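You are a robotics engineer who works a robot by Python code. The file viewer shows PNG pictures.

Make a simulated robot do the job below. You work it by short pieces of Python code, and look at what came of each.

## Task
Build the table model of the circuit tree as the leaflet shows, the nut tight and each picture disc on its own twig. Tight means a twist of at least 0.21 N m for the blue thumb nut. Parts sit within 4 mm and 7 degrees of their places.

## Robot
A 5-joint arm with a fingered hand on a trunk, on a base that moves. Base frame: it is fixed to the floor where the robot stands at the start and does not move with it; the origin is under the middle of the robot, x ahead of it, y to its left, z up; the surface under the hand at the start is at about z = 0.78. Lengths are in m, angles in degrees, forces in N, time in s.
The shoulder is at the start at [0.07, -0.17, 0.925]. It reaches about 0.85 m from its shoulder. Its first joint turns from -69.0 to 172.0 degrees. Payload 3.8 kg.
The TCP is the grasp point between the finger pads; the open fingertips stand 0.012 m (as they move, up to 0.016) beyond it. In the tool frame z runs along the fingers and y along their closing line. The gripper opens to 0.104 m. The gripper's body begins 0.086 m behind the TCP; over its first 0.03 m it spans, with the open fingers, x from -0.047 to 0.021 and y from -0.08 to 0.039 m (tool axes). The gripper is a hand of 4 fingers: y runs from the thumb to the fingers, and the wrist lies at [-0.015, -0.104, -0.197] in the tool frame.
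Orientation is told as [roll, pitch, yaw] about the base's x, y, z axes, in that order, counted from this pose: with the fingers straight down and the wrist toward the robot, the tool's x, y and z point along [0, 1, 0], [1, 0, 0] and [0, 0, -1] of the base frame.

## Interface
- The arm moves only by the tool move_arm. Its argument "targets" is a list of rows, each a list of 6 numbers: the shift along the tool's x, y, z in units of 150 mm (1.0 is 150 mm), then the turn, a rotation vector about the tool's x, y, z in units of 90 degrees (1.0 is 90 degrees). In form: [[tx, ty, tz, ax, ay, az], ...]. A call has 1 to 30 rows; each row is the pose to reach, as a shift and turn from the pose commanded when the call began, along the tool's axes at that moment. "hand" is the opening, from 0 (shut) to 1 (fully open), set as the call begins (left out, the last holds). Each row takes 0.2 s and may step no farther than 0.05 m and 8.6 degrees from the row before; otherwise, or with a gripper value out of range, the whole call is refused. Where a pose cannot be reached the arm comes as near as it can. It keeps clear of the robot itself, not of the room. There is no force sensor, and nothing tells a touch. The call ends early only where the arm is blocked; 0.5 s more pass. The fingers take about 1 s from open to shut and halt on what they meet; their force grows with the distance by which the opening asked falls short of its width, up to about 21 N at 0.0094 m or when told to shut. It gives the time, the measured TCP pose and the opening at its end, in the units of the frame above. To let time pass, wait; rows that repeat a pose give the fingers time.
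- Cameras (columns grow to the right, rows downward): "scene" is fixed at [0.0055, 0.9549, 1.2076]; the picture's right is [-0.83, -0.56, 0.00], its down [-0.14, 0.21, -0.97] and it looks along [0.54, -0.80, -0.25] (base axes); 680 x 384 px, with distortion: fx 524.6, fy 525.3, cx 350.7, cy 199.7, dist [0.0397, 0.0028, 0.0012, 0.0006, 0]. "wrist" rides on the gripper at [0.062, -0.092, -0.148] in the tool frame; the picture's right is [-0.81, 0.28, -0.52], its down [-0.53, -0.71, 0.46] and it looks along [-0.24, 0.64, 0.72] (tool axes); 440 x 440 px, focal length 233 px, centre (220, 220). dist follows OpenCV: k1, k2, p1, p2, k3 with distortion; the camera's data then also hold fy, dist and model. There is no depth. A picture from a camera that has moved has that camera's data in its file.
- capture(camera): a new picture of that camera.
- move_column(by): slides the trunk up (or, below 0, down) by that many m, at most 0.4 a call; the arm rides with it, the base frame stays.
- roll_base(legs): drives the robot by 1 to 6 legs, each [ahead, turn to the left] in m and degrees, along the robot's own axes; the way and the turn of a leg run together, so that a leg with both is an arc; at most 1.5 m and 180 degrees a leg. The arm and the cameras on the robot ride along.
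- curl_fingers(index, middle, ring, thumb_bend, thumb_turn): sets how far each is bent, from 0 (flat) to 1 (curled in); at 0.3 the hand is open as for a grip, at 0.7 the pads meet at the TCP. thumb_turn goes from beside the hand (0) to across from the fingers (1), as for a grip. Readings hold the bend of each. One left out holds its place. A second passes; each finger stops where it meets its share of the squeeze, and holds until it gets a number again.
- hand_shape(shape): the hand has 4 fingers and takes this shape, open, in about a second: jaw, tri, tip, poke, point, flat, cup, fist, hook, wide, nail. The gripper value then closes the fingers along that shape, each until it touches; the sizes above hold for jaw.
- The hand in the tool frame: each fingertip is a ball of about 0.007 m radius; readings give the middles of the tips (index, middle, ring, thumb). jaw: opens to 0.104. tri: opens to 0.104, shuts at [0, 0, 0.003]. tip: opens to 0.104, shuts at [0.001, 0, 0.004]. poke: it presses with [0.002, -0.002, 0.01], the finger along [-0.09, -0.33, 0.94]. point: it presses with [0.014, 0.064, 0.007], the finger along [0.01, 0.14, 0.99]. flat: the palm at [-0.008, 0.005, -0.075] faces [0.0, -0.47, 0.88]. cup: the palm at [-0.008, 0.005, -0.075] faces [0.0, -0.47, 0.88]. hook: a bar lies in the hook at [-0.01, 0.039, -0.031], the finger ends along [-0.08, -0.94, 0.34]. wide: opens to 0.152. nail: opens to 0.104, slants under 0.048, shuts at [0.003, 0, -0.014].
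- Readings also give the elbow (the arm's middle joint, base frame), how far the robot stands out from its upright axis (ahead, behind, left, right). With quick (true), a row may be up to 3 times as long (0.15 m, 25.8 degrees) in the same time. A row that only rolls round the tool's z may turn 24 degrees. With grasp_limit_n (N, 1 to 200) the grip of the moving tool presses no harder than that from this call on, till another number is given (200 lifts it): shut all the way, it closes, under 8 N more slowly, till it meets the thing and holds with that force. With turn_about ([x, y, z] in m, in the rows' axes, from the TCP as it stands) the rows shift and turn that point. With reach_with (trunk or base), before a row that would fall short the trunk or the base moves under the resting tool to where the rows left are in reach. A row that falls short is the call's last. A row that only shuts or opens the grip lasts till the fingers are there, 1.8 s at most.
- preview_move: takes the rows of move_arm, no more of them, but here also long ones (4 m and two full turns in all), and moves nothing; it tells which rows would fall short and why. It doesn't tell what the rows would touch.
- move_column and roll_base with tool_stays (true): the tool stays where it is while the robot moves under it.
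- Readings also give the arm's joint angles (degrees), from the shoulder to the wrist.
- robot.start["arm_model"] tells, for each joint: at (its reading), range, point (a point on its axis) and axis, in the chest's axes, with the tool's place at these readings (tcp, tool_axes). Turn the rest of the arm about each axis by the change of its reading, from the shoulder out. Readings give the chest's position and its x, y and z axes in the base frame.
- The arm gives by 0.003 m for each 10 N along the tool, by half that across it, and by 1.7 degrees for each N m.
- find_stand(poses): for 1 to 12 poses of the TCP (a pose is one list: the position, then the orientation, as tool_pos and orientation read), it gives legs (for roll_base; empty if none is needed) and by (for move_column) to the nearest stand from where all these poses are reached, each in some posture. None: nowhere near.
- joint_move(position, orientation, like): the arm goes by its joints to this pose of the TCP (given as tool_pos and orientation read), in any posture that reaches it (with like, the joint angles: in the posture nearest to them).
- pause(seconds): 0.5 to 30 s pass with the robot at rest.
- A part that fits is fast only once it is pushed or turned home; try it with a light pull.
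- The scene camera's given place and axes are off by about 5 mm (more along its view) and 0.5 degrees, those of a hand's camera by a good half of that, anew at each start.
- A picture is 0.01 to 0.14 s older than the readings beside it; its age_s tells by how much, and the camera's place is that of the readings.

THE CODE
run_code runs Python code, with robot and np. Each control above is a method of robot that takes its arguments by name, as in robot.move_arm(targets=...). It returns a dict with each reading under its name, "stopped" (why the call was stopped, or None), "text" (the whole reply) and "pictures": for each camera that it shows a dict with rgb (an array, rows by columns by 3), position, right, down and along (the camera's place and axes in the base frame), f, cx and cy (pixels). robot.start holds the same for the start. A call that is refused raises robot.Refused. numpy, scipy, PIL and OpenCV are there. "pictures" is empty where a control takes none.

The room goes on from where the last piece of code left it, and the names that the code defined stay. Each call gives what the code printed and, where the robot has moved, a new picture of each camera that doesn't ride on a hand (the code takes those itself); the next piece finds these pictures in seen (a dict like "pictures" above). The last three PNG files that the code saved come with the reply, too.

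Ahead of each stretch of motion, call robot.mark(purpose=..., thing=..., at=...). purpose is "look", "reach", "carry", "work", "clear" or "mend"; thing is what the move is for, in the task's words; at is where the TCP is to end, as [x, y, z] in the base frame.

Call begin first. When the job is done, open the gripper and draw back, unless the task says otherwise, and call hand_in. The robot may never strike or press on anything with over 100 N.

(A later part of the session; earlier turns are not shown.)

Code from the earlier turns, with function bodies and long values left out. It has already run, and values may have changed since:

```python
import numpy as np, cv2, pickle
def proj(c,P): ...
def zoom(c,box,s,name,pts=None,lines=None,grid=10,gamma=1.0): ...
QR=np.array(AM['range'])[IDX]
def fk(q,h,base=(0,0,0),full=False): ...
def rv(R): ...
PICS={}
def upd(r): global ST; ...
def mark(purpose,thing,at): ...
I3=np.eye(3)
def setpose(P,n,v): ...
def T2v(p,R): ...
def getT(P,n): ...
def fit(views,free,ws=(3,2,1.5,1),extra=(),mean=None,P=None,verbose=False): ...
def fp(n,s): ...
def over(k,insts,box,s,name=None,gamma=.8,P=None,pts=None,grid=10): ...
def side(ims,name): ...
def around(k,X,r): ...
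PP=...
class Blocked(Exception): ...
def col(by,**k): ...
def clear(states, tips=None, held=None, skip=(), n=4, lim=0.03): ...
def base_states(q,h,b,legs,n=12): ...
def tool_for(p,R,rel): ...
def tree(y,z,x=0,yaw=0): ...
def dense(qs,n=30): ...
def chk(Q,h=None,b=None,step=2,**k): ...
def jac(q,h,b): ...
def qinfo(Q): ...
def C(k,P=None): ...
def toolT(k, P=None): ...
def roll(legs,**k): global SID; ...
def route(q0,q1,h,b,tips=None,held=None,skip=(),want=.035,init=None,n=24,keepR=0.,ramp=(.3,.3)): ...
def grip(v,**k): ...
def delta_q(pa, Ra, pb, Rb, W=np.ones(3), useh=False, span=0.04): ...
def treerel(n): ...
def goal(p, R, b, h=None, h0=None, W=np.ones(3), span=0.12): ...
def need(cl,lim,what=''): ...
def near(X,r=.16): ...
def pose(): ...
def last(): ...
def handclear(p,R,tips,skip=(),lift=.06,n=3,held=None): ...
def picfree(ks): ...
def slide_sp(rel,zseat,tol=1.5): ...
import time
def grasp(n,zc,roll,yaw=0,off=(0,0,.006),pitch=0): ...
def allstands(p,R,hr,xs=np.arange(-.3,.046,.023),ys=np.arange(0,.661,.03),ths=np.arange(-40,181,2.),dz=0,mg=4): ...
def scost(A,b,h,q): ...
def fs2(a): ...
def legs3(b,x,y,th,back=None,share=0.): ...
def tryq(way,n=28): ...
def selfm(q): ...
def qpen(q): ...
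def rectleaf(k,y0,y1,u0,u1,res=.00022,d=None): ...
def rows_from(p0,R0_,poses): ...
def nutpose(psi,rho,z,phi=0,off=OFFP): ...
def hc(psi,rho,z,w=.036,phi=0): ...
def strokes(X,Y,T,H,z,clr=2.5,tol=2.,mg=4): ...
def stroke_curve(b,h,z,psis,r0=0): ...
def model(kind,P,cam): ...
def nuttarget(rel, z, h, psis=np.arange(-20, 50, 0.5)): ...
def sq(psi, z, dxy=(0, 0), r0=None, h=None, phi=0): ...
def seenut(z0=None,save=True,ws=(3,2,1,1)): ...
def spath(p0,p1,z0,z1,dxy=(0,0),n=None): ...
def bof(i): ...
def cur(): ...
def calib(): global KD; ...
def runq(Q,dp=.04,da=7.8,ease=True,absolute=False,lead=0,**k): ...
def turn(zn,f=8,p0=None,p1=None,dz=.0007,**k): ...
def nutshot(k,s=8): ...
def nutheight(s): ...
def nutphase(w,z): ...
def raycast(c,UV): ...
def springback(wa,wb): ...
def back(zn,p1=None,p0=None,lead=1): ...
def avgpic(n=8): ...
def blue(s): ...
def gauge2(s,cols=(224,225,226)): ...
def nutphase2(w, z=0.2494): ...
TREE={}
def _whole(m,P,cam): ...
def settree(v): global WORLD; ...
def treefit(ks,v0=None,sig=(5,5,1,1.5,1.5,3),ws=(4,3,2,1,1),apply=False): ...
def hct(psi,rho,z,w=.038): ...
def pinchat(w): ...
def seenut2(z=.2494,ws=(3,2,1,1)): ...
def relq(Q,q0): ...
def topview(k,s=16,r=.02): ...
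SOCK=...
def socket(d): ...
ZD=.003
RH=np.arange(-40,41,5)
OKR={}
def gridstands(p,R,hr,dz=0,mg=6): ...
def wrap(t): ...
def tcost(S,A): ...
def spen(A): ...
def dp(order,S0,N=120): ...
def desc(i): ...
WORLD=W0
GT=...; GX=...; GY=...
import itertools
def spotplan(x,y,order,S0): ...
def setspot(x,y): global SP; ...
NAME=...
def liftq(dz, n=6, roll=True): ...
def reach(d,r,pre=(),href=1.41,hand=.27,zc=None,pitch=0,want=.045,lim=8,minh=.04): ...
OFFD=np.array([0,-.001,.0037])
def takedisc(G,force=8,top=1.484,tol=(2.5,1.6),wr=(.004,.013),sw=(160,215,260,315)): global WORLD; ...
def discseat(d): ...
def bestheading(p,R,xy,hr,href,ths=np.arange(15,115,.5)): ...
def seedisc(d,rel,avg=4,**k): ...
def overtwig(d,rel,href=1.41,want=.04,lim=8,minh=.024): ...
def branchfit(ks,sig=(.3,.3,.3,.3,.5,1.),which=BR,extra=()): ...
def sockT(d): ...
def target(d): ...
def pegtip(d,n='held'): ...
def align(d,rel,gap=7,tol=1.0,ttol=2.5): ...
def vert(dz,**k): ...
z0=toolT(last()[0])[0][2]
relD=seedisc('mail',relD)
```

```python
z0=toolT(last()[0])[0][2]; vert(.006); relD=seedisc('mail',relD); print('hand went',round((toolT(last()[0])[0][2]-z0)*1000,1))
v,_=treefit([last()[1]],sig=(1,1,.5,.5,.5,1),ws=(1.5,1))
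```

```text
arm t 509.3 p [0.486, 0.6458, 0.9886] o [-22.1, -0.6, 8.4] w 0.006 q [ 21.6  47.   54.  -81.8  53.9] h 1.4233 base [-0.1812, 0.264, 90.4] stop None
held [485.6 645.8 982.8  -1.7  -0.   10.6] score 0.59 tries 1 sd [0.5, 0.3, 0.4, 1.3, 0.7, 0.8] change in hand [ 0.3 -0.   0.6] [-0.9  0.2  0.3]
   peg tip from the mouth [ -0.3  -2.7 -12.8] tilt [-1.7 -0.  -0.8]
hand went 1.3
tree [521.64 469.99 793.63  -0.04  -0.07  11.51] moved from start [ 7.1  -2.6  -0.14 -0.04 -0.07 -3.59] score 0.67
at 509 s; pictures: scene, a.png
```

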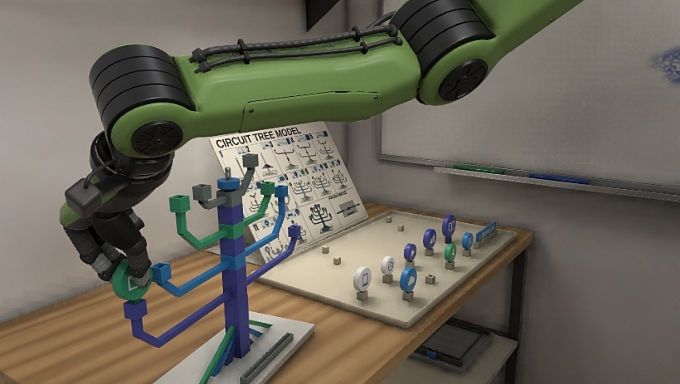

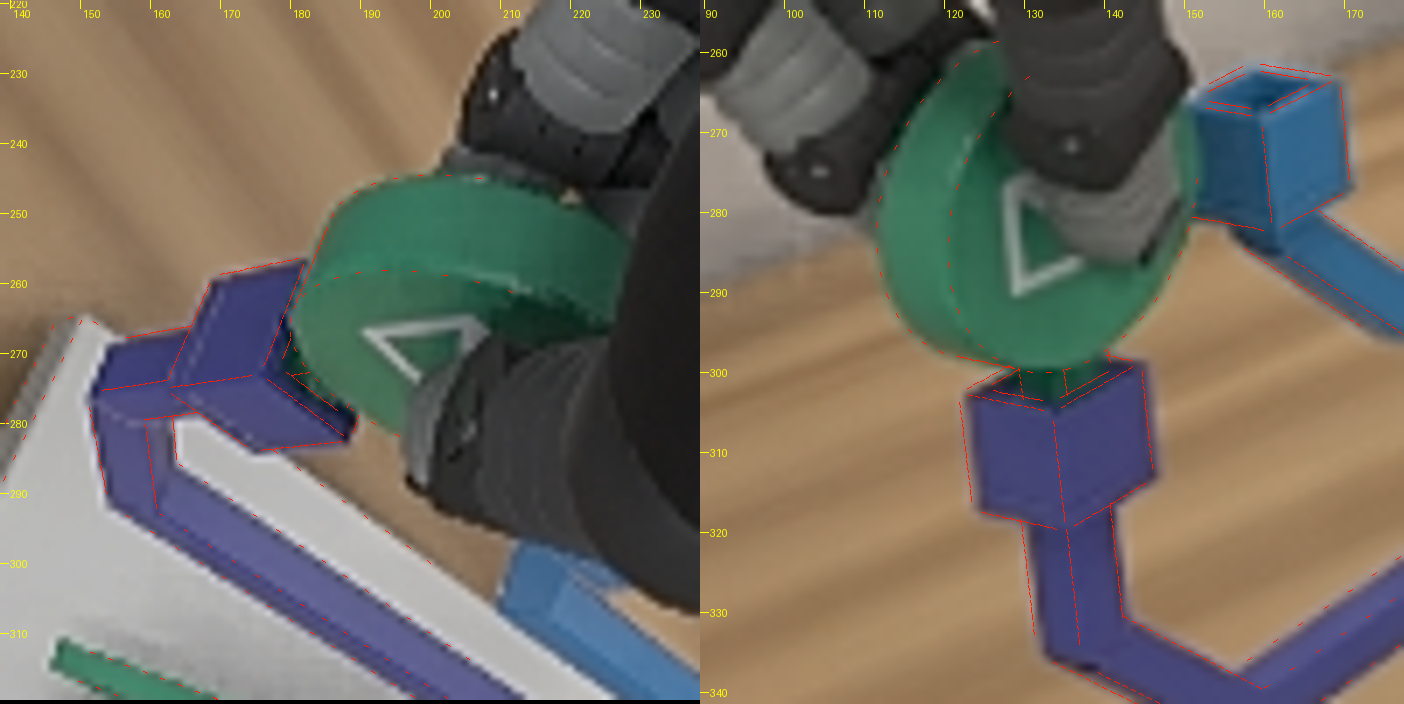

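```python
def sockview(k,d,box_r=30,s=14,gamma=.4,depths=(0,3,13,15),half=(5.75,4.1,4.1,4.1)):
    c0,A=sockT(d); c=C(k); lines=[]
    for z,a in zip(depths,half):
        V=proj(c,c0+np.array([[a,a,-z],[a,-a,-z],[-a,-a,-z],[-a,a,-z]])@A.T/1000); lines+=[(V[i],V[(i+1)%4]) for i in range(4)]
    bx=around(k,c0-A[:,2]*.004,box_r); return zoom(PICS[k],bx,s,None,gamma=gamma,grid=0),zoom(PICS[k],bx,s,None,gamma=gamma,grid=0,lines=lines)
res=[]
for k in PICS:
    if k[0]=='W' and int(k[1:])>=126:
        for d in SOCK:
            c0,A=sockT(d); c=C(k); v=c['position']-c0; u=proj(c,c0)[0]
            if 10<u[0]<430 and 10<u[1]<430 and -v@c['along']>.04 and not PICS[k]['mask'][int(u[1]),int(u[0])]: res.append((round(np.degrees(np.arccos(v[2]/np.linalg.norm(v)))),round(np.linalg.norm(v),3),k,d))
res.sort(); print(res[:10])
k,d=res[0][2:]; side(sockview(k,d,26,15),'a.png'); k,d=res[1][2:]; side(sockview(k,d,26,15),'b.png')
```

```text
[(17, np.float64(0.126), 'W126', 'chart'), (18, np.float64(0.126), 'W131', 'chart'), (19, np.float64(0.126), 'W130', 'chart'), (19, np.float64(0.128), 'W129', 'chart'), (27, np.float64(0.127), 'W128', 'chart'), (28, np.float64(0.125), 'W127', 'chart'), (34, np.float64(0.14), 'W126', 'clock'), (34, np.float64(0.251), 'W136', 'mail'), (34, np.float64(0.251), 'W137', 'mail'), (35, np.float64(0.141), 'W131', 'clock')]
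at 509 s; pictures: a.png, b.png
```

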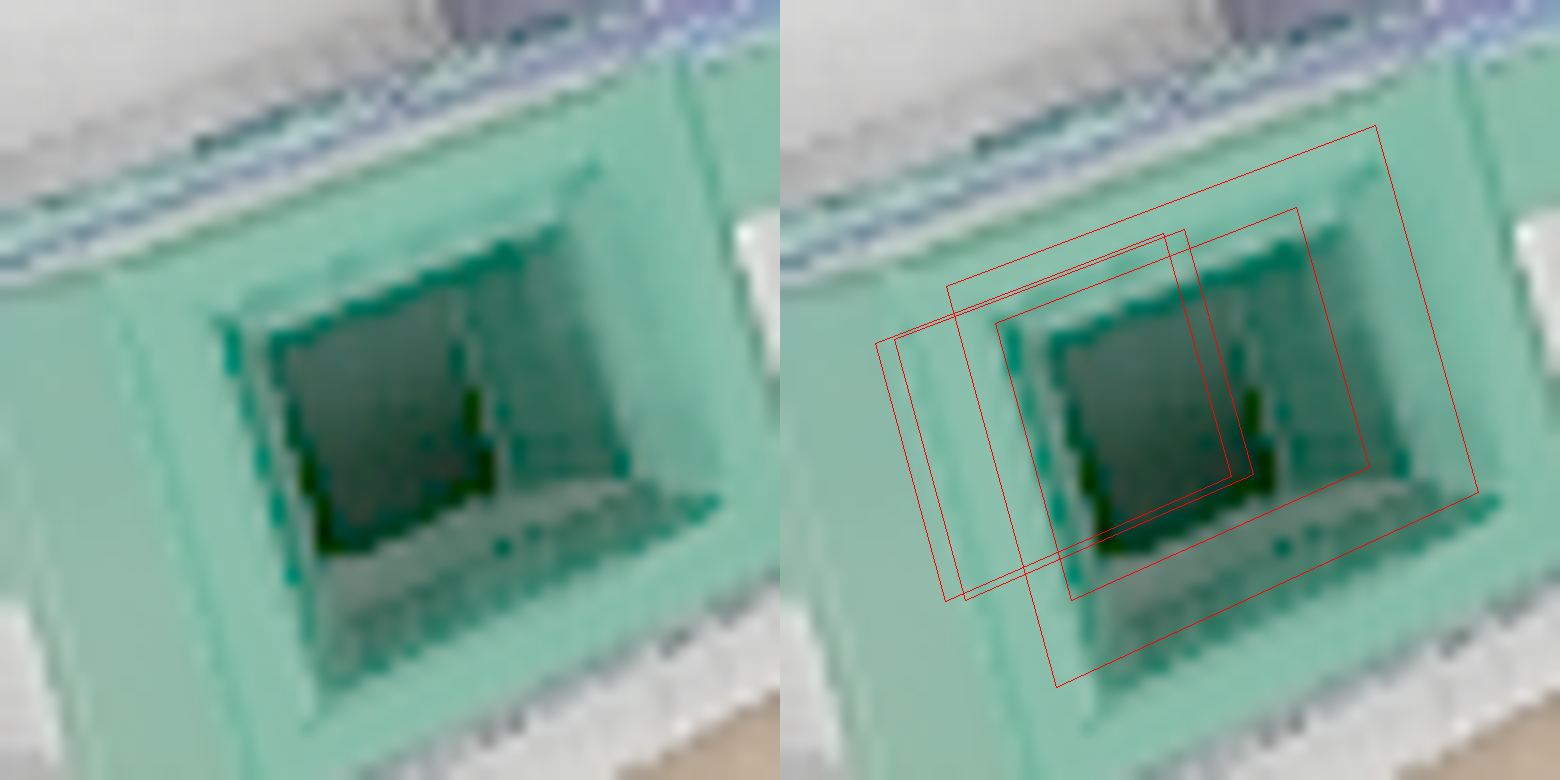

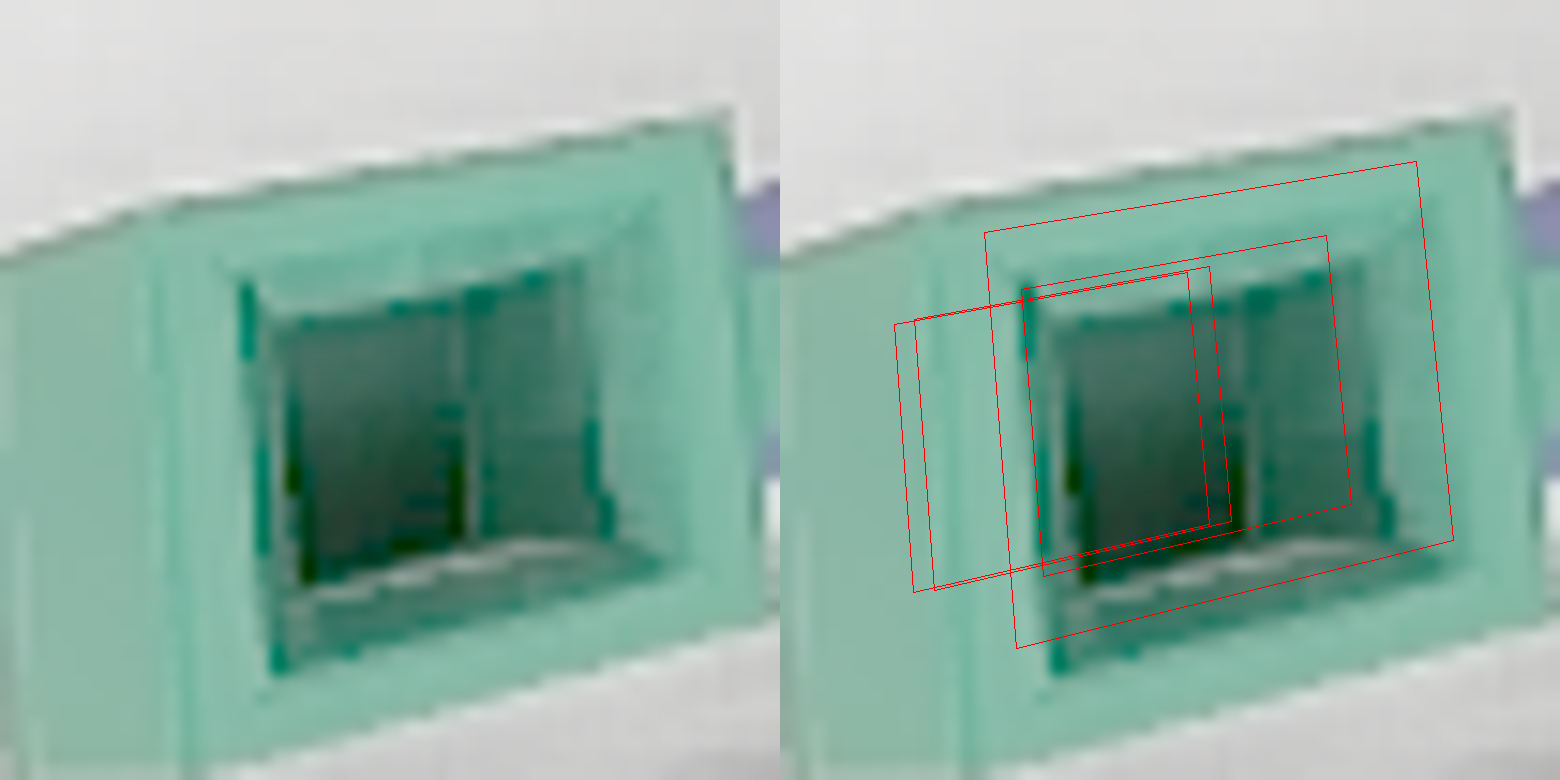

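```python
def target(d):
    if d=='sign': return tree(0,.002,x=-.0502)
    if d=='book': return tree(*discseat(d))
    c,R=sockT(d); return c+R[:,2]*(PP['d_'+d+'.r']/1000+.003),R
def discseat(d):
    if d=='book': return 0,.2591+(PP['foot.h']+PP['d_book.r']-1.5)/1000
    y,z=socket(d); return y,z+PP['d_'+d+'.r']/1000+.003
def checkdisc(d,pics=None):
    w,s=pics or avgpic(4); n=d+'T'; X=getT(PP,n)[0]; vv=near(X,.25); pf=picfree([w]); oth=[i for i in vv if i[1]!=n]
    fit({w:oth},pf,ws=(3,2,1),mean={a:0 for a in pf}); it=[('d_'+d,n)]+[o+(1,) for o in oth]; fit({w:it,s:it},fp(n,[1,1,2,1.5,1.5,2]),ws=(2,1,1))
    p,R=target(d); a,A=getT(PP,n); print(d,'off its place by',(R.T@(a-p)*1000).round(1),'mm',np.degrees(rv(R.T@A)).round(1),'deg'); TREE[n]=('d_'+d,treerel(n))
    side([over(w,vv,around(w,X,50),7),over(s,vv,around(s,X-[0,0,.01],44),8)],'a.png')
def letgo(d,top=1.484,hand=.24):
    global WORLD
    mark('clear',NAME[d],pose()[0]+[0,0,top-cur()[1]]); grip(hand); setpose(PP,d+'T',T2v(*target(d))); WORLD=[i for i in WORLD if i[1]!=d+'T']+[('d_'+d,d+'T')]
    pt,Rt=pose(); need(handclear(pt,Rt,ST['fingertips'],lift=top-cur()[1],n=3),1); col(top-cur()[1]); checkdisc(d)
letgo('mail')
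```

```text
arm t 510.8 p [0.4869, 0.6461, 0.9901] o [-22.1, -0.6, 8.4] w 0.0243 q [ 21.6  47.   54.  -81.8  53.9] h 1.4234 base [-0.1812, 0.264, 90.4] stop None
   tips [[0.0091, 0.0197, 0.0041], [-0.0088, 0.0194, 0.0038], [0.0001, -0.0207, 0.0031]]
 [('middle-mailT', 6.3), ('thumb-mailT', 7.3), ('index-mailT', 7.6)]
col t 512.1 p [0.4869, 0.6465, 1.0486] o [-22.1, -0.5, 8.3] w 0.0244 q [ 21.8  47.   53.9 -81.9  53.8] h 1.4826 base [-0.1812, 0.264, 90.4] stop None
mail off its place by [-0.5 -0.1  0.6] mm [-0.  -0.4 -0. ] deg
at 512 s; pictures: scene, a.png
```

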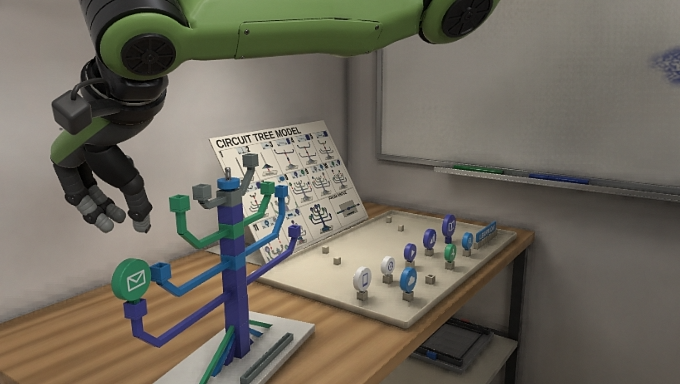

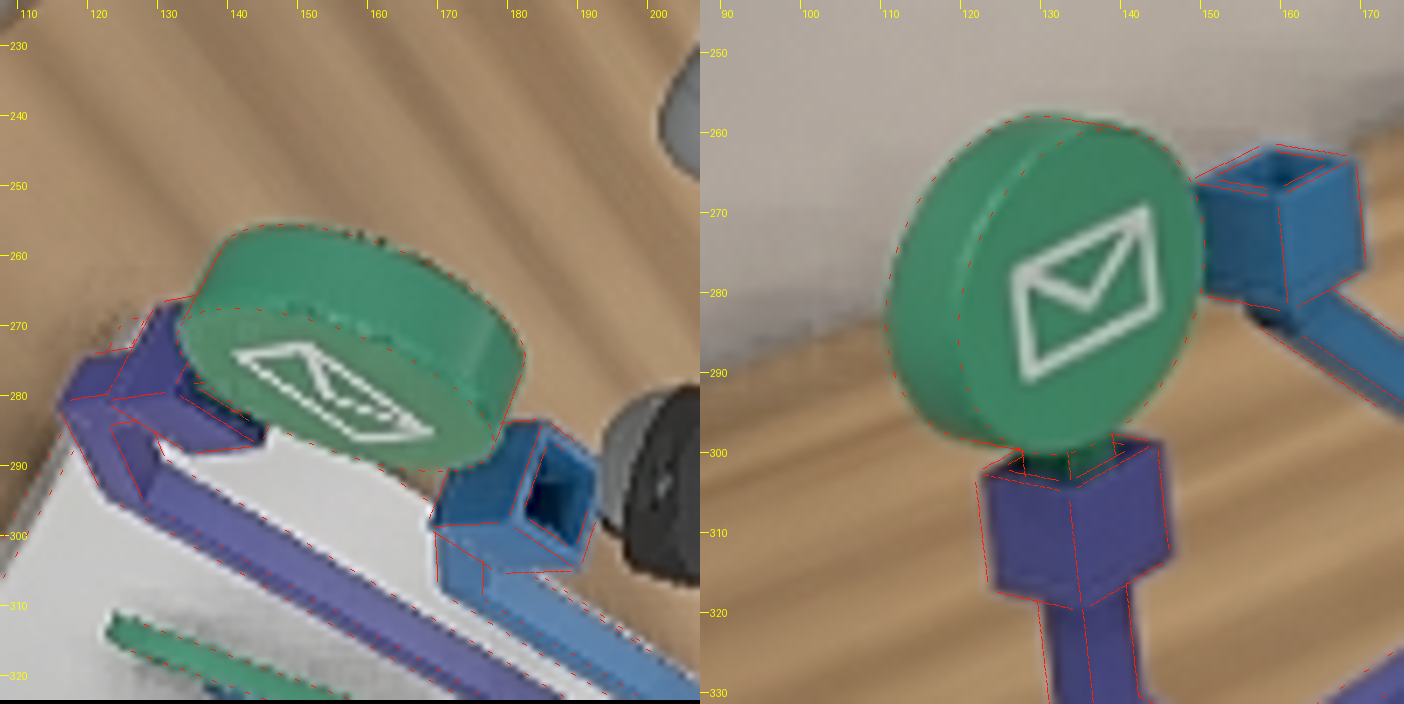

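```python
def tcost1(S,A):
    tn=np.abs(A[None,:,5]-S[:,None,5])
    return np.where(tn>.3,2.+tn/25,0)+np.abs(A[None,:,7:]-S[:,None,7:]).max(2)/45+np.abs(A[None,:,6]-S[:,None,6])*6
def graspfor(d,r):
    return grasp('sign0',(0,.04,.025),r,off=OFFD,pitch=-5) if d=='sign' else grasp(d+'0',ZD,r,off=OFFD)
def replan(steps,show=True):
    global GX,GY,GT
    q,h,b=cur(); GT=b[2]+np.arange(-80,60,1.); GT=GT[(GT>10)&(GT<115)]; GX=np.full(len(GT),b[0]); GY=np.full(len(GT),b[1]); SPP={}
    for d in [x for s in steps for x in s]:
        SPP[d]=[]
        for r in np.arange(-35,31,2.):
            if d=='sign':
                if not -36<r<-8: continue
            elif min(np.interp(r,RH,OKR[d][0]),np.interp(r,RH,OKR[d][1]))<6.5: continue
            pg,Rg,rel=graspfor(d,r); pp_,Rp_=tool_for(*target(d),rel); A=gridstands(pg,Rg,(1.2,1.425)); B=gridstands(pp_,Rp_,(1.2,1.44))
            if len(A) and len(B): SPP[d].append((r,A,B))
    best=(999,None)
    for o in itertools.product(*[list(itertools.permutations(s)) for s in steps]):
        S=np.r_[0,0,0,b,h,q][None]; cost=np.zeros(1); paths=[[]]
        for d in [x for s in o for x in s]:
            out=[]
            for r,A,B in SPP[d]:
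                c=cost[:,None]+tcost1(S,A); i=c.argmin(0); ca=c.min(0)+spen(A)+abs(r)*.015
                c=ca[:,None]+tcost1(A,B); j=c.argmin(0); cb=c.min(0)+spen(B); out+=[(cb[k],B[k],paths[i[j[k]]]+[(d,r,A[j[k]],B[k])]) for k in range(len(B))]
            out.sort(key=lambda t:t[0]); out=out[:120]; cost=np.array([o_[0] for o_ in out]); S=np.array([o_[1] for o_ in out]); paths=[o_[2] for o_ in out]
        if cost[0]<best[0]: best=(cost[0],paths[0])
    if show:
        print(round(best[0],1))
        for d,r,a,b_ in best[1]: print('  %-6s %3d'%(d,r),fs2(a)[12:],'->',fs2(b_)[12:])
    return best[1]
STEPS=[['play'],['search','phone'],['chart','person'],['clock','cloud'],['sign','book']]
t0=time.time(); PL=replan(STEPS); print(time.time()-t0)
```

```text
54.2
  play   -19 37) h1.42 q[1, 37, 58, -41, 38] -> 47) h1.40 q[20, 34, 74, -71, 24]
  phone  -17 47) h1.34 q[-2, 39, 84, -70, 48] -> 47) h1.42 q[25, 33, 82, -82, 23]
  search -11 47) h1.40 q[-45, 57, 62, -13, 88] -> 74) h1.40 q[27, 38, 71, -85, 46]
  chart   -5 63) h1.40 q[-46, 54, 39, 6, 103] -> 63) h1.42 q[32, 32, 79, -89, 39]
  person -33 63) h1.39 q[-53, 55, 79, -52, 92] -> 63) h1.38 q[16, 49, 88, -98, 30]
  cloud  -27 63) h1.39 q[-32, 48, 89, -70, 77] -> 63) h1.43 q[21, 45, 88, -99, 30]
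  clock   11 63) h1.42 q[-39, 53, 57, -5, 109] -> 40) h1.42 q[41, 9, 73, -77, 29]
  sign    -9 40) h1.38 q[-35, 56, 48, 2, 78] -> 77) h1.35 q[-5, 43, 78, -65, 70]
  book   -17 61) h1.35 q[-53, 58, 37, 4, 101] -> 61) h1.41 q[29, 39, 87, -98, 30]
2.550380229949951
at 512 s; pictures: none, as the robot has not moved
```

```python
def nudgeq(q,d,h,b):
    q=q.copy(); pt=fk(q,h,b)[0]+d; Wi=np.array([1,1,1,.7,.2])
    for _ in range(8):
        p,J=jac(q,h,b); dq=Wi*(J.T@np.linalg.solve((J*Wi)@J.T+1e-8*I3,pt-p)); q=q+dq*min(1,15/(np.abs(dq).max()+1e-9))
    return q
def passing(q0,q1,h,b,turn,held=None,tips=None,lim=28):
    c=[]
    for u in(0,.2,.4,.6,.8,1):
        qu=q0+(q1-q0)*u; p=fk(qu,h,b)[0]; rad=np.r_[p[:2]-b[:2],0]; rad/=np.linalg.norm(rad)
        for dz in(0,.04,.08,.14,.2):
            for dr in(0,.06,.12,.18):
                qv=nudgeq(qu,np.array([0,0,dz])-rad*dr,h,b) if dz or dr else qu; mg=np.minimum(qv-QR[:,0],QR[:,1]-qv)
                if mg.min()<4 or qv[2]<22 or selfm(qv)<2: continue
                a,b_=np.linalg.norm((qv-q0)*[1,1,1,.7,.5]),np.linalg.norm((q1-qv)*[1,1,1,.7,.5]); c.append((a+b_+25*(a>1e-6 and b_>1e-6)+(dz+dr)*60,u,dz,dr,qv))
    c.sort(key=lambda t:t[0])
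    for cost,u,dz,dr,qv in c:
        S=base_states(qv,h,b,[(0,turn)],n=int(abs(turn)/1.5)+3); cl=clear(S[::4]+[S[-1]],tips=tips,held=held,lim=.05,n=1)
        if cl and cl[0][1]<lim: continue
        cl=clear(S,tips=tips,held=held,lim=.05,n=2)
        if not cl or cl[0][1]>=lim: print('passing u %.1f dz %.2f dr %.2f'%(u,dz,dr),qv.round(),cl); return qv
    raise Blocked('no passing posture')
def turnto(th,q1,held=None,want=.04,lim=28,**k):
    q,h,b=cur(); turn=th-b[2]
    if abs(turn)<.8: return
    qv=passing(q,q1,h,b,turn,held=held,lim=lim)
    if np.abs(qv-q).max()>.5:
        Q=route(q,qv,h,b,held=held,want=want,keepR=.5 if held else 0,ramp=(.2,.2)); need(chk(Q,held=held,lim=.05,step=1),8,qinfo(Q)); runq(Q,**k)
    roll([(0,turn)])
d,r,a,b_=PL[0]; q,h,b=cur(); print(passing(q,a[7:],h,b,a[5]-b[2]))
```

```text
passing u 0.4 dz 0.14 dr 0.00 [ 14.  51.  76. -92.  46.] [('thumb-grayT', 29.5, '13/37'), ('thumb-stand', 38.9, '10/37')]
[ 13.9542  51.2897  76.296  -92.4781  46.3266]
at 512 s; pictures: none, as the robot has not moved
```

```python
d,r,a,b_=PL[0]; mark('reach',NAME[d],graspfor(d,r)[0]); turnto(a[5]+.7,a[7:]); G=reach(d,r,href=a[6])
```

```text
passing u 0.4 dz 0.14 dr 0.00 [ 14.  51.  76. -92.  46.] [('thumb-grayT', 29.5, '13/36'), ('thumb-stand', 38.7, '10/36')]
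margin [80.0, 70.0, 52.0, 23.0, 118.0] jump 0.4 [('index-mailT', 37.0, '0/60'), ('thumb-mailT', 38.3, '0/60'), ('middle-mailT', 43.4, '0/60')]
arm t 513.9 p [0.4659, 0.6561, 1.12] o [-28.4, -4.5, 20.9] w 0.0244 q [ 14.6  51.2  75.6 -92.2  46.1] h 1.4826 base [-0.1812, 0.264, 90.4] stop None
roll t 516.8 p [0.5236, -0.0209, 1.1195] o [-28.5, -4.5, -32.0] w 0.0244 q [ 14.6  51.3  75.7 -92.3  46.1] h 1.4826 base [-0.1827, 0.2565, 37.5] stop None
goal [  0.6  37.4  58.1 -40.9  38.2] 1.423 margin 40 tilt left 0.0 way down 0.06
margin [67.0, 60.0, 56.0, 23.0, 126.0] jump 0.9 [('index-play0', 40.8, '59/60'), ('thumb-play0', 42.4, '59/60'), ('middle-play0', 46.5, '59/60')]
arm t 518.9 p [0.4749, 0.0224, 0.8862] o [-19.2, 0.1, -1.7] w 0.0267 q [  0.5  37.5  58.5 -41.3  38.3] h 1.4826 base [-0.1827, 0.2565, 37.6] stop None
play0 [474.7  22.2 818.7   0.    0.   -0.6] pic [-0.08 -1.15 -0.47  0.05 -0.02 -0.05]
to go [  1.3   1.  -61.2] [ 0.  -0.   0.9] width 0.0267
at 519 s; pictures: scene, a.png
```

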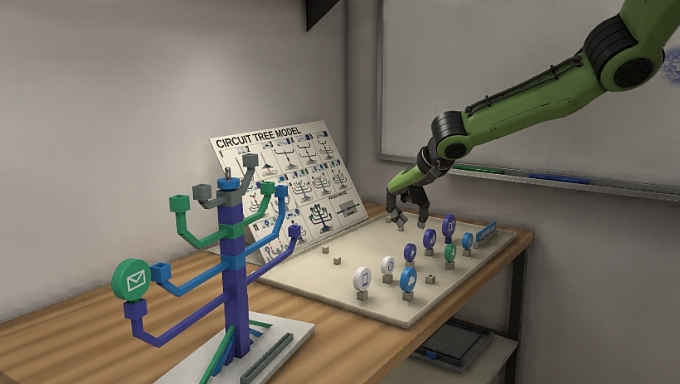

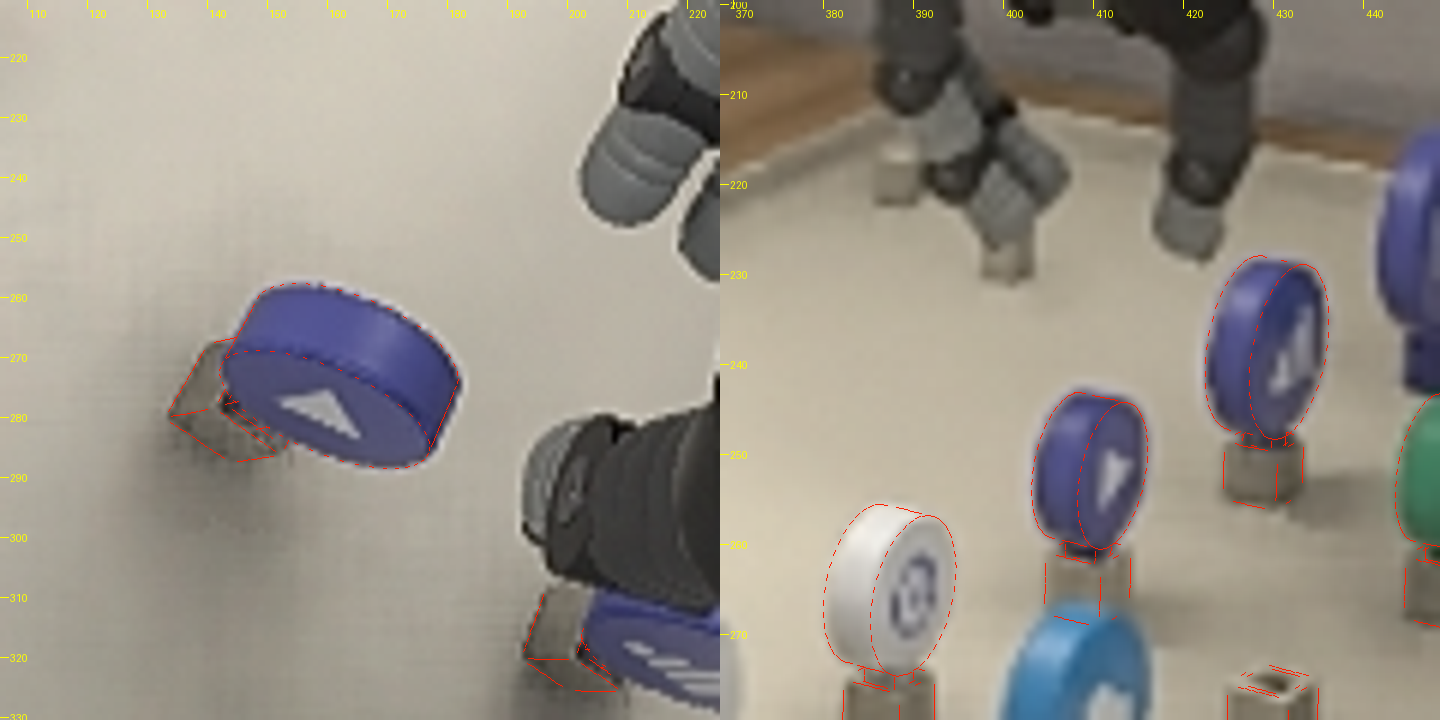

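```python
relD=takedisc(G)
def placeheading(d,rel,href=1.41,hr=(1.25,1.44)):
    q,h,b=cur(); pp_,Rp_=tool_for(*target(d),rel); ths=b[2]+np.arange(-60,60,.5); B=allstands(pp_,Rp_,hr,xs=[b[0]],ys=[b[1]],ths=ths); B=B[selfm(B[:,7:])>2]; tn=np.abs(B[:,5]-b[2])
    a=B[np.argmin(spen(B)+np.abs(B[:,6]-href)*8+(tn>.3)*1.5+tn/25)]; print('place from',fs2(a)); return a
def overtwig(d,rel,href=1.41,want=.04,lim=8,minh=.024):
    calib(); q,h,b=cur(); held=('d_'+d,)+rel; tg=target(d); pp_,Rp_=tool_for(*tg,rel); mark('carry',NAME[d],pp_)
    qg,hs,m,er=goal(pp_,Rp_,b,h0=href); print('goal',qg.round(1),round(hs,3),'margin',round(m),'self',round(selfm(qg)),'tilt left',round(er,2),'way down',round(h-hs,3))
    if hs>h-minh:
        hs=h-minh; qg,_,m,er=goal(pp_,Rp_,b,h=hs); print('  at the lowest hover: tilt left',round(er,2))
    if er>1.5 or m<3: raise Blocked('poor goal')
    for _ in range(2): qg,_,m,er=goal(tg[0]-fk(qg,hs,b)[1]@rel[0],Rp_,b,h=hs)
    Q=route(q,qg,h,b,held=held,want=want,keepR=.5,ramp=(.2,.2)); need(chk(Q,held=held,lim=.06,step=1),lim,qinfo(Q))
    need(clear([(qg,x,b) for x in np.linspace(h,hs,6)],lim=.04),3,'down'); runq(Q,absolute=True); return seedisc(d,rel)
a=placeheading('play',relD,PL[0][3][6]); q,h,b=cur(); print(passing(q,a[7:],h,b,a[5]-b[2],held=('d_play',)+relD,lim=15))
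```

```text
off along x 1.0, along closing 1.2, down 61.2 [ 0.  -0.   0.9]
 [('index-h_play', 15.6), ('thumb-h_play', 20.1), ('middle-h_play', 20.9)]
col t 520.2 p [0.4742, 0.0218, 0.8238] o [-19.1, 0.0, -1.4] w 0.0267 q [  0.4  37.5  58.5 -41.   38.3] h 1.421 base [-0.1827, 0.2565, 37.6] stop None
play0 [474.9  22.2 818.7   0.    0.   -0.4] pic [-0.08 -0.97 -1.05  0.08 -0.11 -0.03]
left [ 1.6  1.6 -0.1]
arm t 521.7 p [0.4751, 0.0235, 0.8269] o [-19.0, -0.1, -1.6] w 0.0074 q [  0.4  37.5  58.4 -41.   38.2] h 1.421 base [-0.1827, 0.2565, 37.6] stop None
   tips [[0.0091, 0.0113, 0.0047], [-0.0087, 0.0111, 0.0048], [-0.0005, -0.0106, 0.0027]]
col t 523.0 p [0.474, 0.0238, 0.8881] o [-19.0, 0.1, -1.3] w 0.0067 q [  0.4  37.4  58.5 -41.   38.2] h 1.4852 base [-0.1827, 0.2565, 37.6] stop None
   tips 0.0067 [[0.0091, 0.0113, 0.0047], [-0.0087, 0.0111, 0.0048], [0.0, -0.0123, 0.0034]]
held [472.6  23.7 882.3  -0.5  -0.8  -1. ] score 0.67 tries 1 sd [0.4, 0.4, 0.5, 0.6, 0.6, 1.2] change in hand [-0.2 -1.9 -1. ] [-0.6 -0.9 -0.6]
place from (-0.18 0.26 46) h1.39 q[21, 33, 74, -72, 23]
passing u 0.0 dz 0.00 dr 0.00 [  0.  37.  58. -41.  38.] [('held-clock0', 17.8, '6/8'), ('thumb-clock0', 42.0, '7/8')]
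[  0.4  37.4  58.5 -41.   38.2]
at 523 s; pictures: scene, b.png, a.png
```

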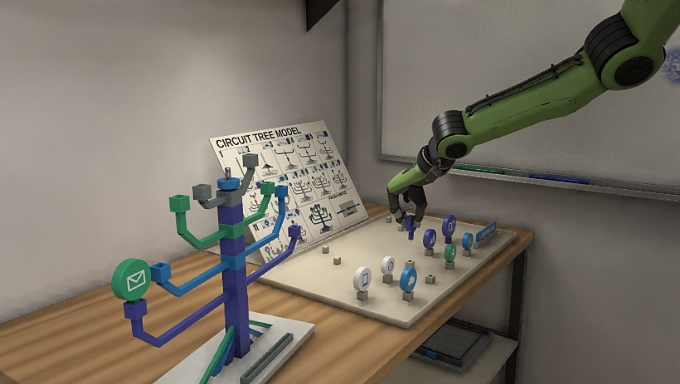

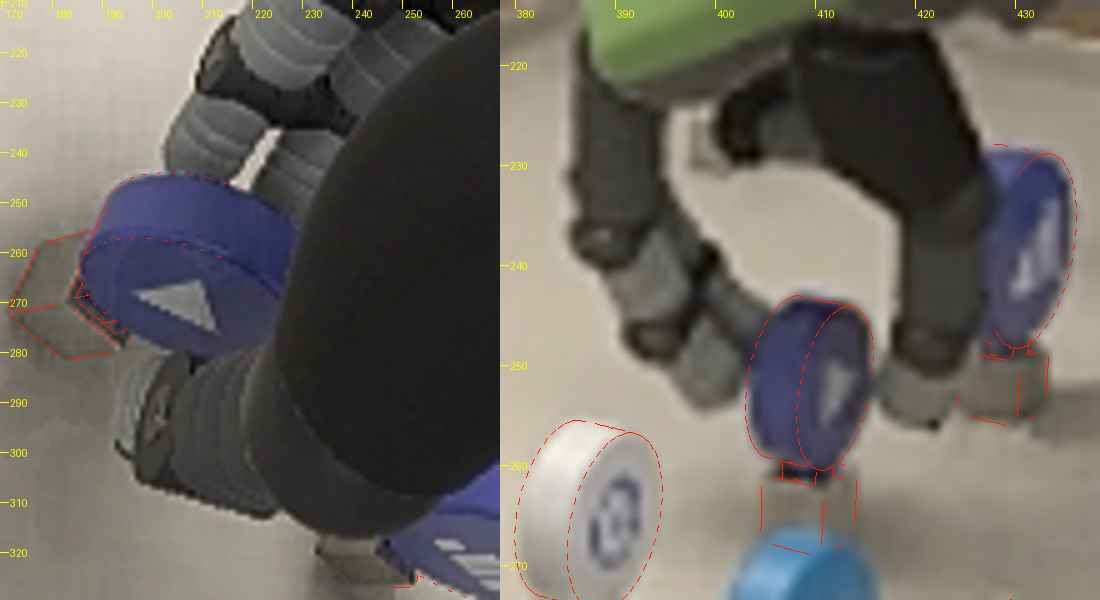

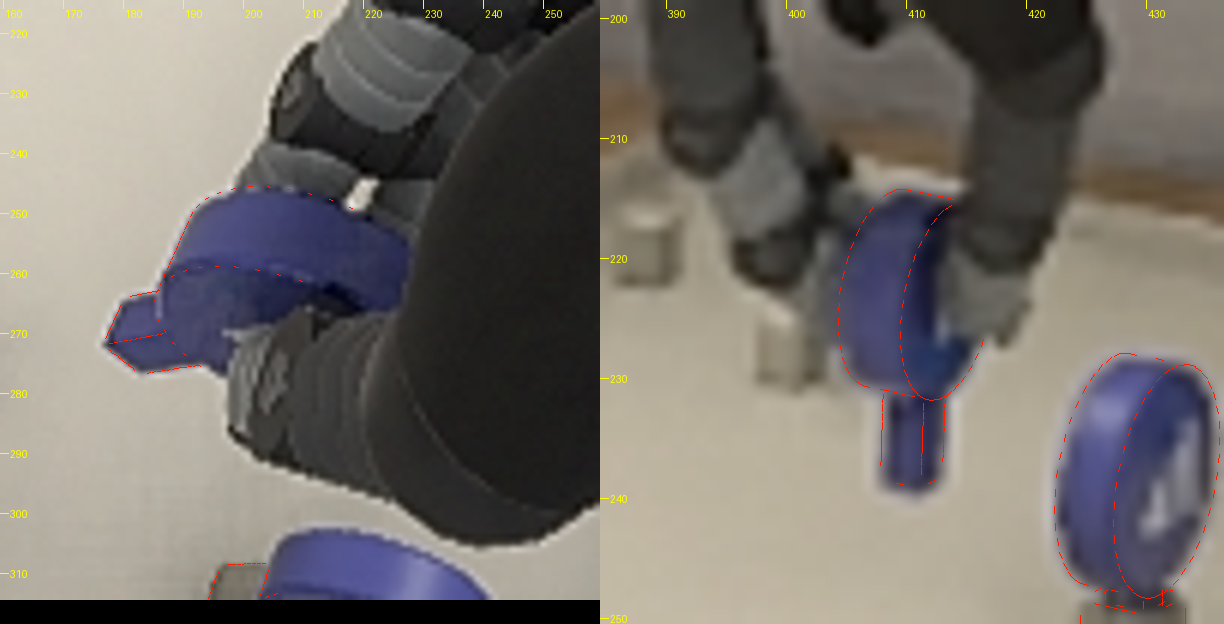

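```python
turnto(a[5]+.3,a[7:],held=('d_play',)+relD,lim=15); relD=overtwig('play',relD,href=a[6]); relD=align('play',relD,tol=1.15)
```

```text
passing u 0.0 dz 0.00 dr 0.00 [  0.  37.  58. -41.  38.] [('held-clock0', 17.9, '6/8'), ('thumb-clock0', 42.2, '7/8')]
roll t 524.2 p [0.5029, 0.1291, 0.8879] o [-19.2, 0.0, 7.8] w 0.0067 q [  0.5  37.5  58.4 -41.1  38.2] h 1.4849 base [-0.1827, 0.2585, 46.7] stop None
goal [ 21.7  33.3  73.  -71.4  22.9] 1.395 margin 44 self 44 tilt left 0.0 way down 0.09
margin [67.0, 56.0, 57.0, 44.0, 134.0] jump 0.6 [('held-blueT', 28.0, '59/60'), ('held-clock0', 29.1, '0/60'), ('index-blueT', 32.9, '59/60'), ('thumb-blueT', 41.1, '59/60')]
down [('thumb-blueT', 3.9, '5/5'), ('index-purpleT', 12.6, '5/5'), ('thumb-purpleT', 16.2, '5/5'), ('palm-blueT', 17.5, '5/5')]
arm t 526.7 p [0.5598, 0.2943, 1.0495] o [-18.6, 1.0, 11.3] w 0.0067 q [ 21.8  33.2  73.1 -71.6  22.7] h 1.4839 base [-0.1827, 0.2585, 46.6] stop None
held [ 558.2  294.1 1044.4    0.1    1.1   13.4] score 0.63 tries 1 sd [0.3, 0.2, 0.4, 0.5, 0.5, 1.0] change in hand [-0.2  0.8  0.7] [0.1 0.9 1.8]
   peg tip from the mouth [-0.3  1.3 77.8] tilt [0.1 1.1 2. ]
col t 528.1 p [0.559, 0.2935, 0.9797] o [-18.4, 0.8, 11.4] w 0.0086 q [ 21.8  33.2  73.2 -71.7  22.7] h 1.4141 base [-0.1827, 0.2585, 46.6] stop None
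held [558.4 294.6 974.2   2.4   2.   14.5] score 0.58 tries 1 sd [0.4, 0.3, 0.5, 0.6, 0.5, 0.9] change in hand [-0.  -0.5 -1.3] [2.2 0.8 0.9]
   peg tip from the mouth [-0.5  3.1  7.7] tilt [2.4 2.  3.1]
   correct [-0.5  3.1  7.7] [2.4 2.  3.1] left [2.7 1.9 1.6]
arm t 528.8 p [0.5599, 0.2896, 0.9751] o [-17.8, 0.5, 9.8] w 0.0086 q [ 21.4  33.5  72.6 -70.9  24.6] h 1.4141 base [-0.1827, 0.2585, 46.6] stop None
held [559.4 290.6 970.5   3.    1.5  13.3] score 0.56 tries 1 sd [0.4, 0.3, 0.5, 0.6, 0.5, 0.9] change in hand [-0.   0.  -0.1] [-0.1  0.   0.3]
   peg tip from the mouth [-0.  -0.7  4. ] tilt [3.  1.5 2. ]
at 529 s; pictures: scene, a.png
```

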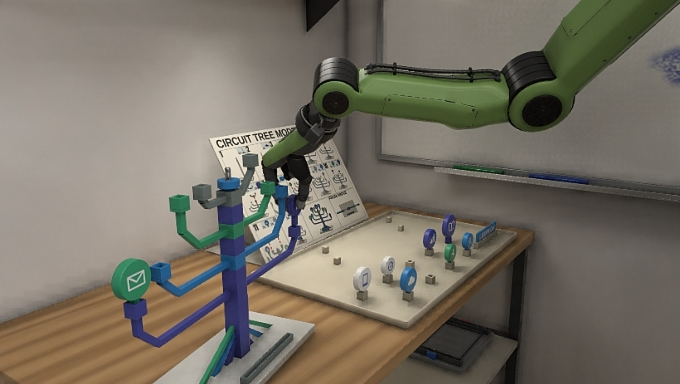

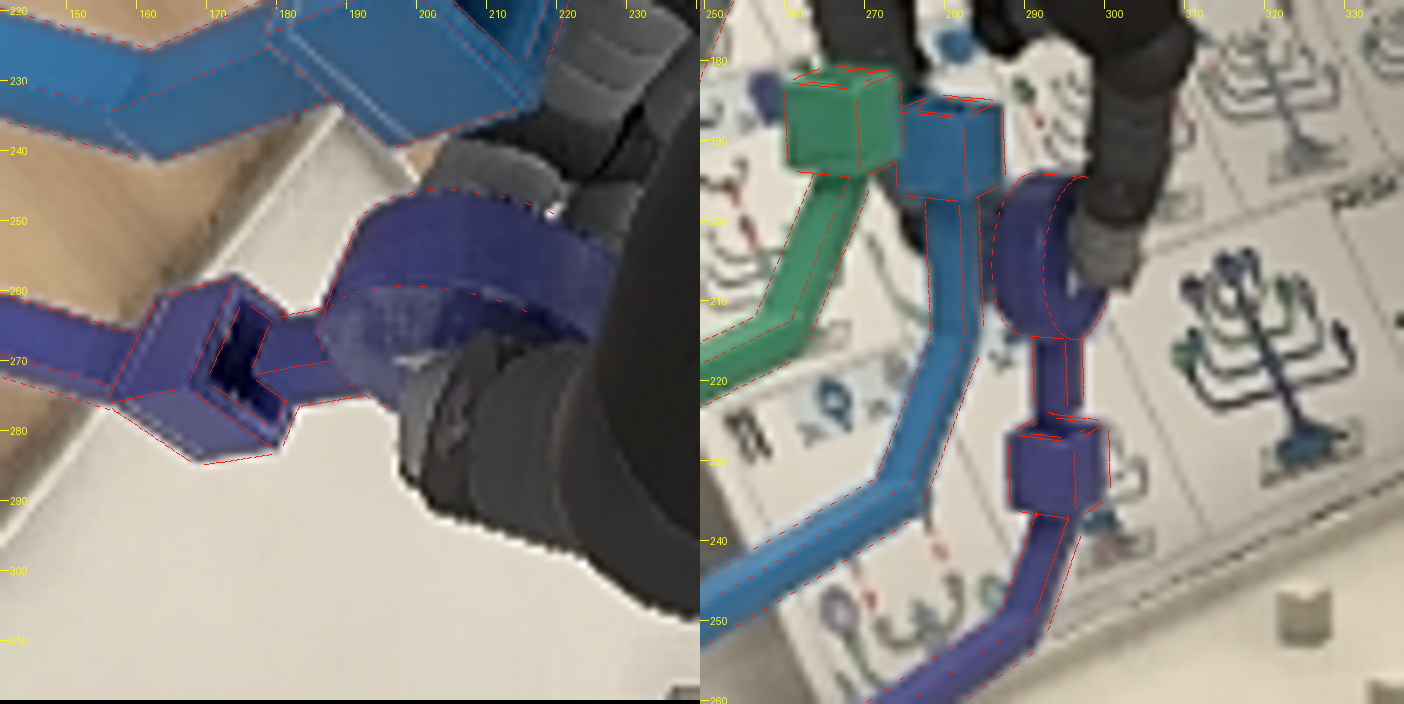

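```python
def pressin(d,rel,over_=2.5):
    t=pegtip(d); dz=(t[2]+13+over_)/1000; q,h,b=cur(); need(clear([(q,h-dz+.002,b)],lim=.02),2,'at the seat'); mark('work',NAME[d],pose()[0]-[0,0,dz]); z0=toolT(last()[0])[0][2]
    col(-dz); rel=seedisc(d,rel); z1=toolT(last()[0])[0][2]; print('hand went %.1f of %.1f'%((z1-z0)*1000,-dz*1000)); return rel
def pull(d,rel,dz=.005):
    z0=toolT(last()[0])[0][2]; t0=pegtip(d)[2]; vert(dz); rel=seedisc(d,rel); print('pull: hand went %.1f of %.1f, peg %.1f'%((toolT(last()[0])[0][2]-z0)*1000,dz*1000,pegtip(d)[2]-t0)); return rel
relD=pressin('play',relD)
```

```text
at the seat [('thumb-blueT', 4.6, '0/0'), ('index-purpleT', 12.7, '0/0'), ('thumb-purpleT', 15.0, '0/0'), ('palm-blueT', 17.2, '0/0')]
col t 529.7 p [0.5605, 0.2904, 0.9573] o [-17.9, 0.3, 9.8] w 0.0084 q [ 21.5  33.5  72.8 -71.   24.5] h 1.3945 base [-0.1827, 0.2585, 46.6] stop None
held [559.2 291.4 954.    3.1   0.9  14.4] score 0.58 tries 1 sd [0.4, 0.3, 0.4, 1.3, 0.8, 1.0] change in hand [-0.5 -0.1 -0.3] [ 0.  -0.3  1.1]
   peg tip from the mouth [  0.3   0.2 -12.5] tilt [3.1 1.  3.1]
hand went -16.9 of -19.5
at 530 s; pictures: scene, a.png
```

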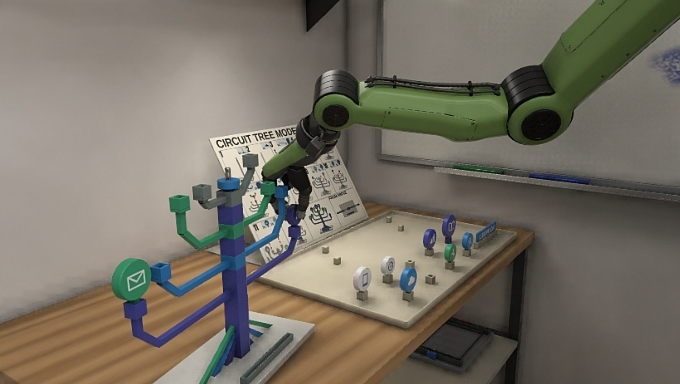

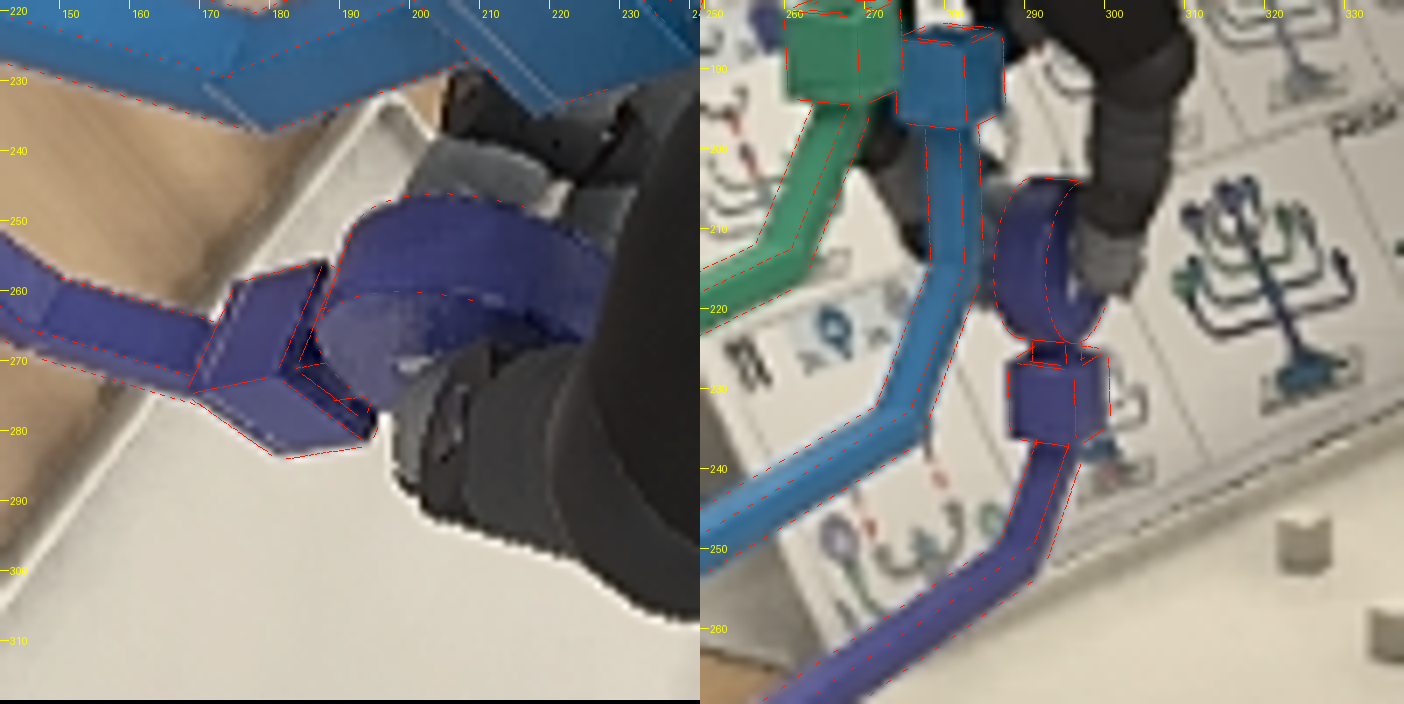

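```python
relD=pull('play',relD,.006)
```

```text
arm t 531.0 p [0.5614, 0.2896, 0.9627] o [-18.0, 0.3, 9.8] w 0.0081 q [ 21.6  33.8  73.6 -72.1  24.5] h 1.3941 base [-0.1827, 0.2585, 46.6] stop None
held [559.4 290.6 958.1   3.1   0.   14.9] score 0.52 tries 1 sd [0.4, 0.3, 0.4, 1.1, 0.7, 0.9] change in hand [ 0.5 -0.4  0.2] [ 0.2 -1.   0.7]
   peg tip from the mouth [ 0.9 -0.6 -8.4] tilt [3.1 0.  3.6]
pull: hand went 4.4 of 6.0, peg 4.1
at 531 s; pictures: scene, a.png
```

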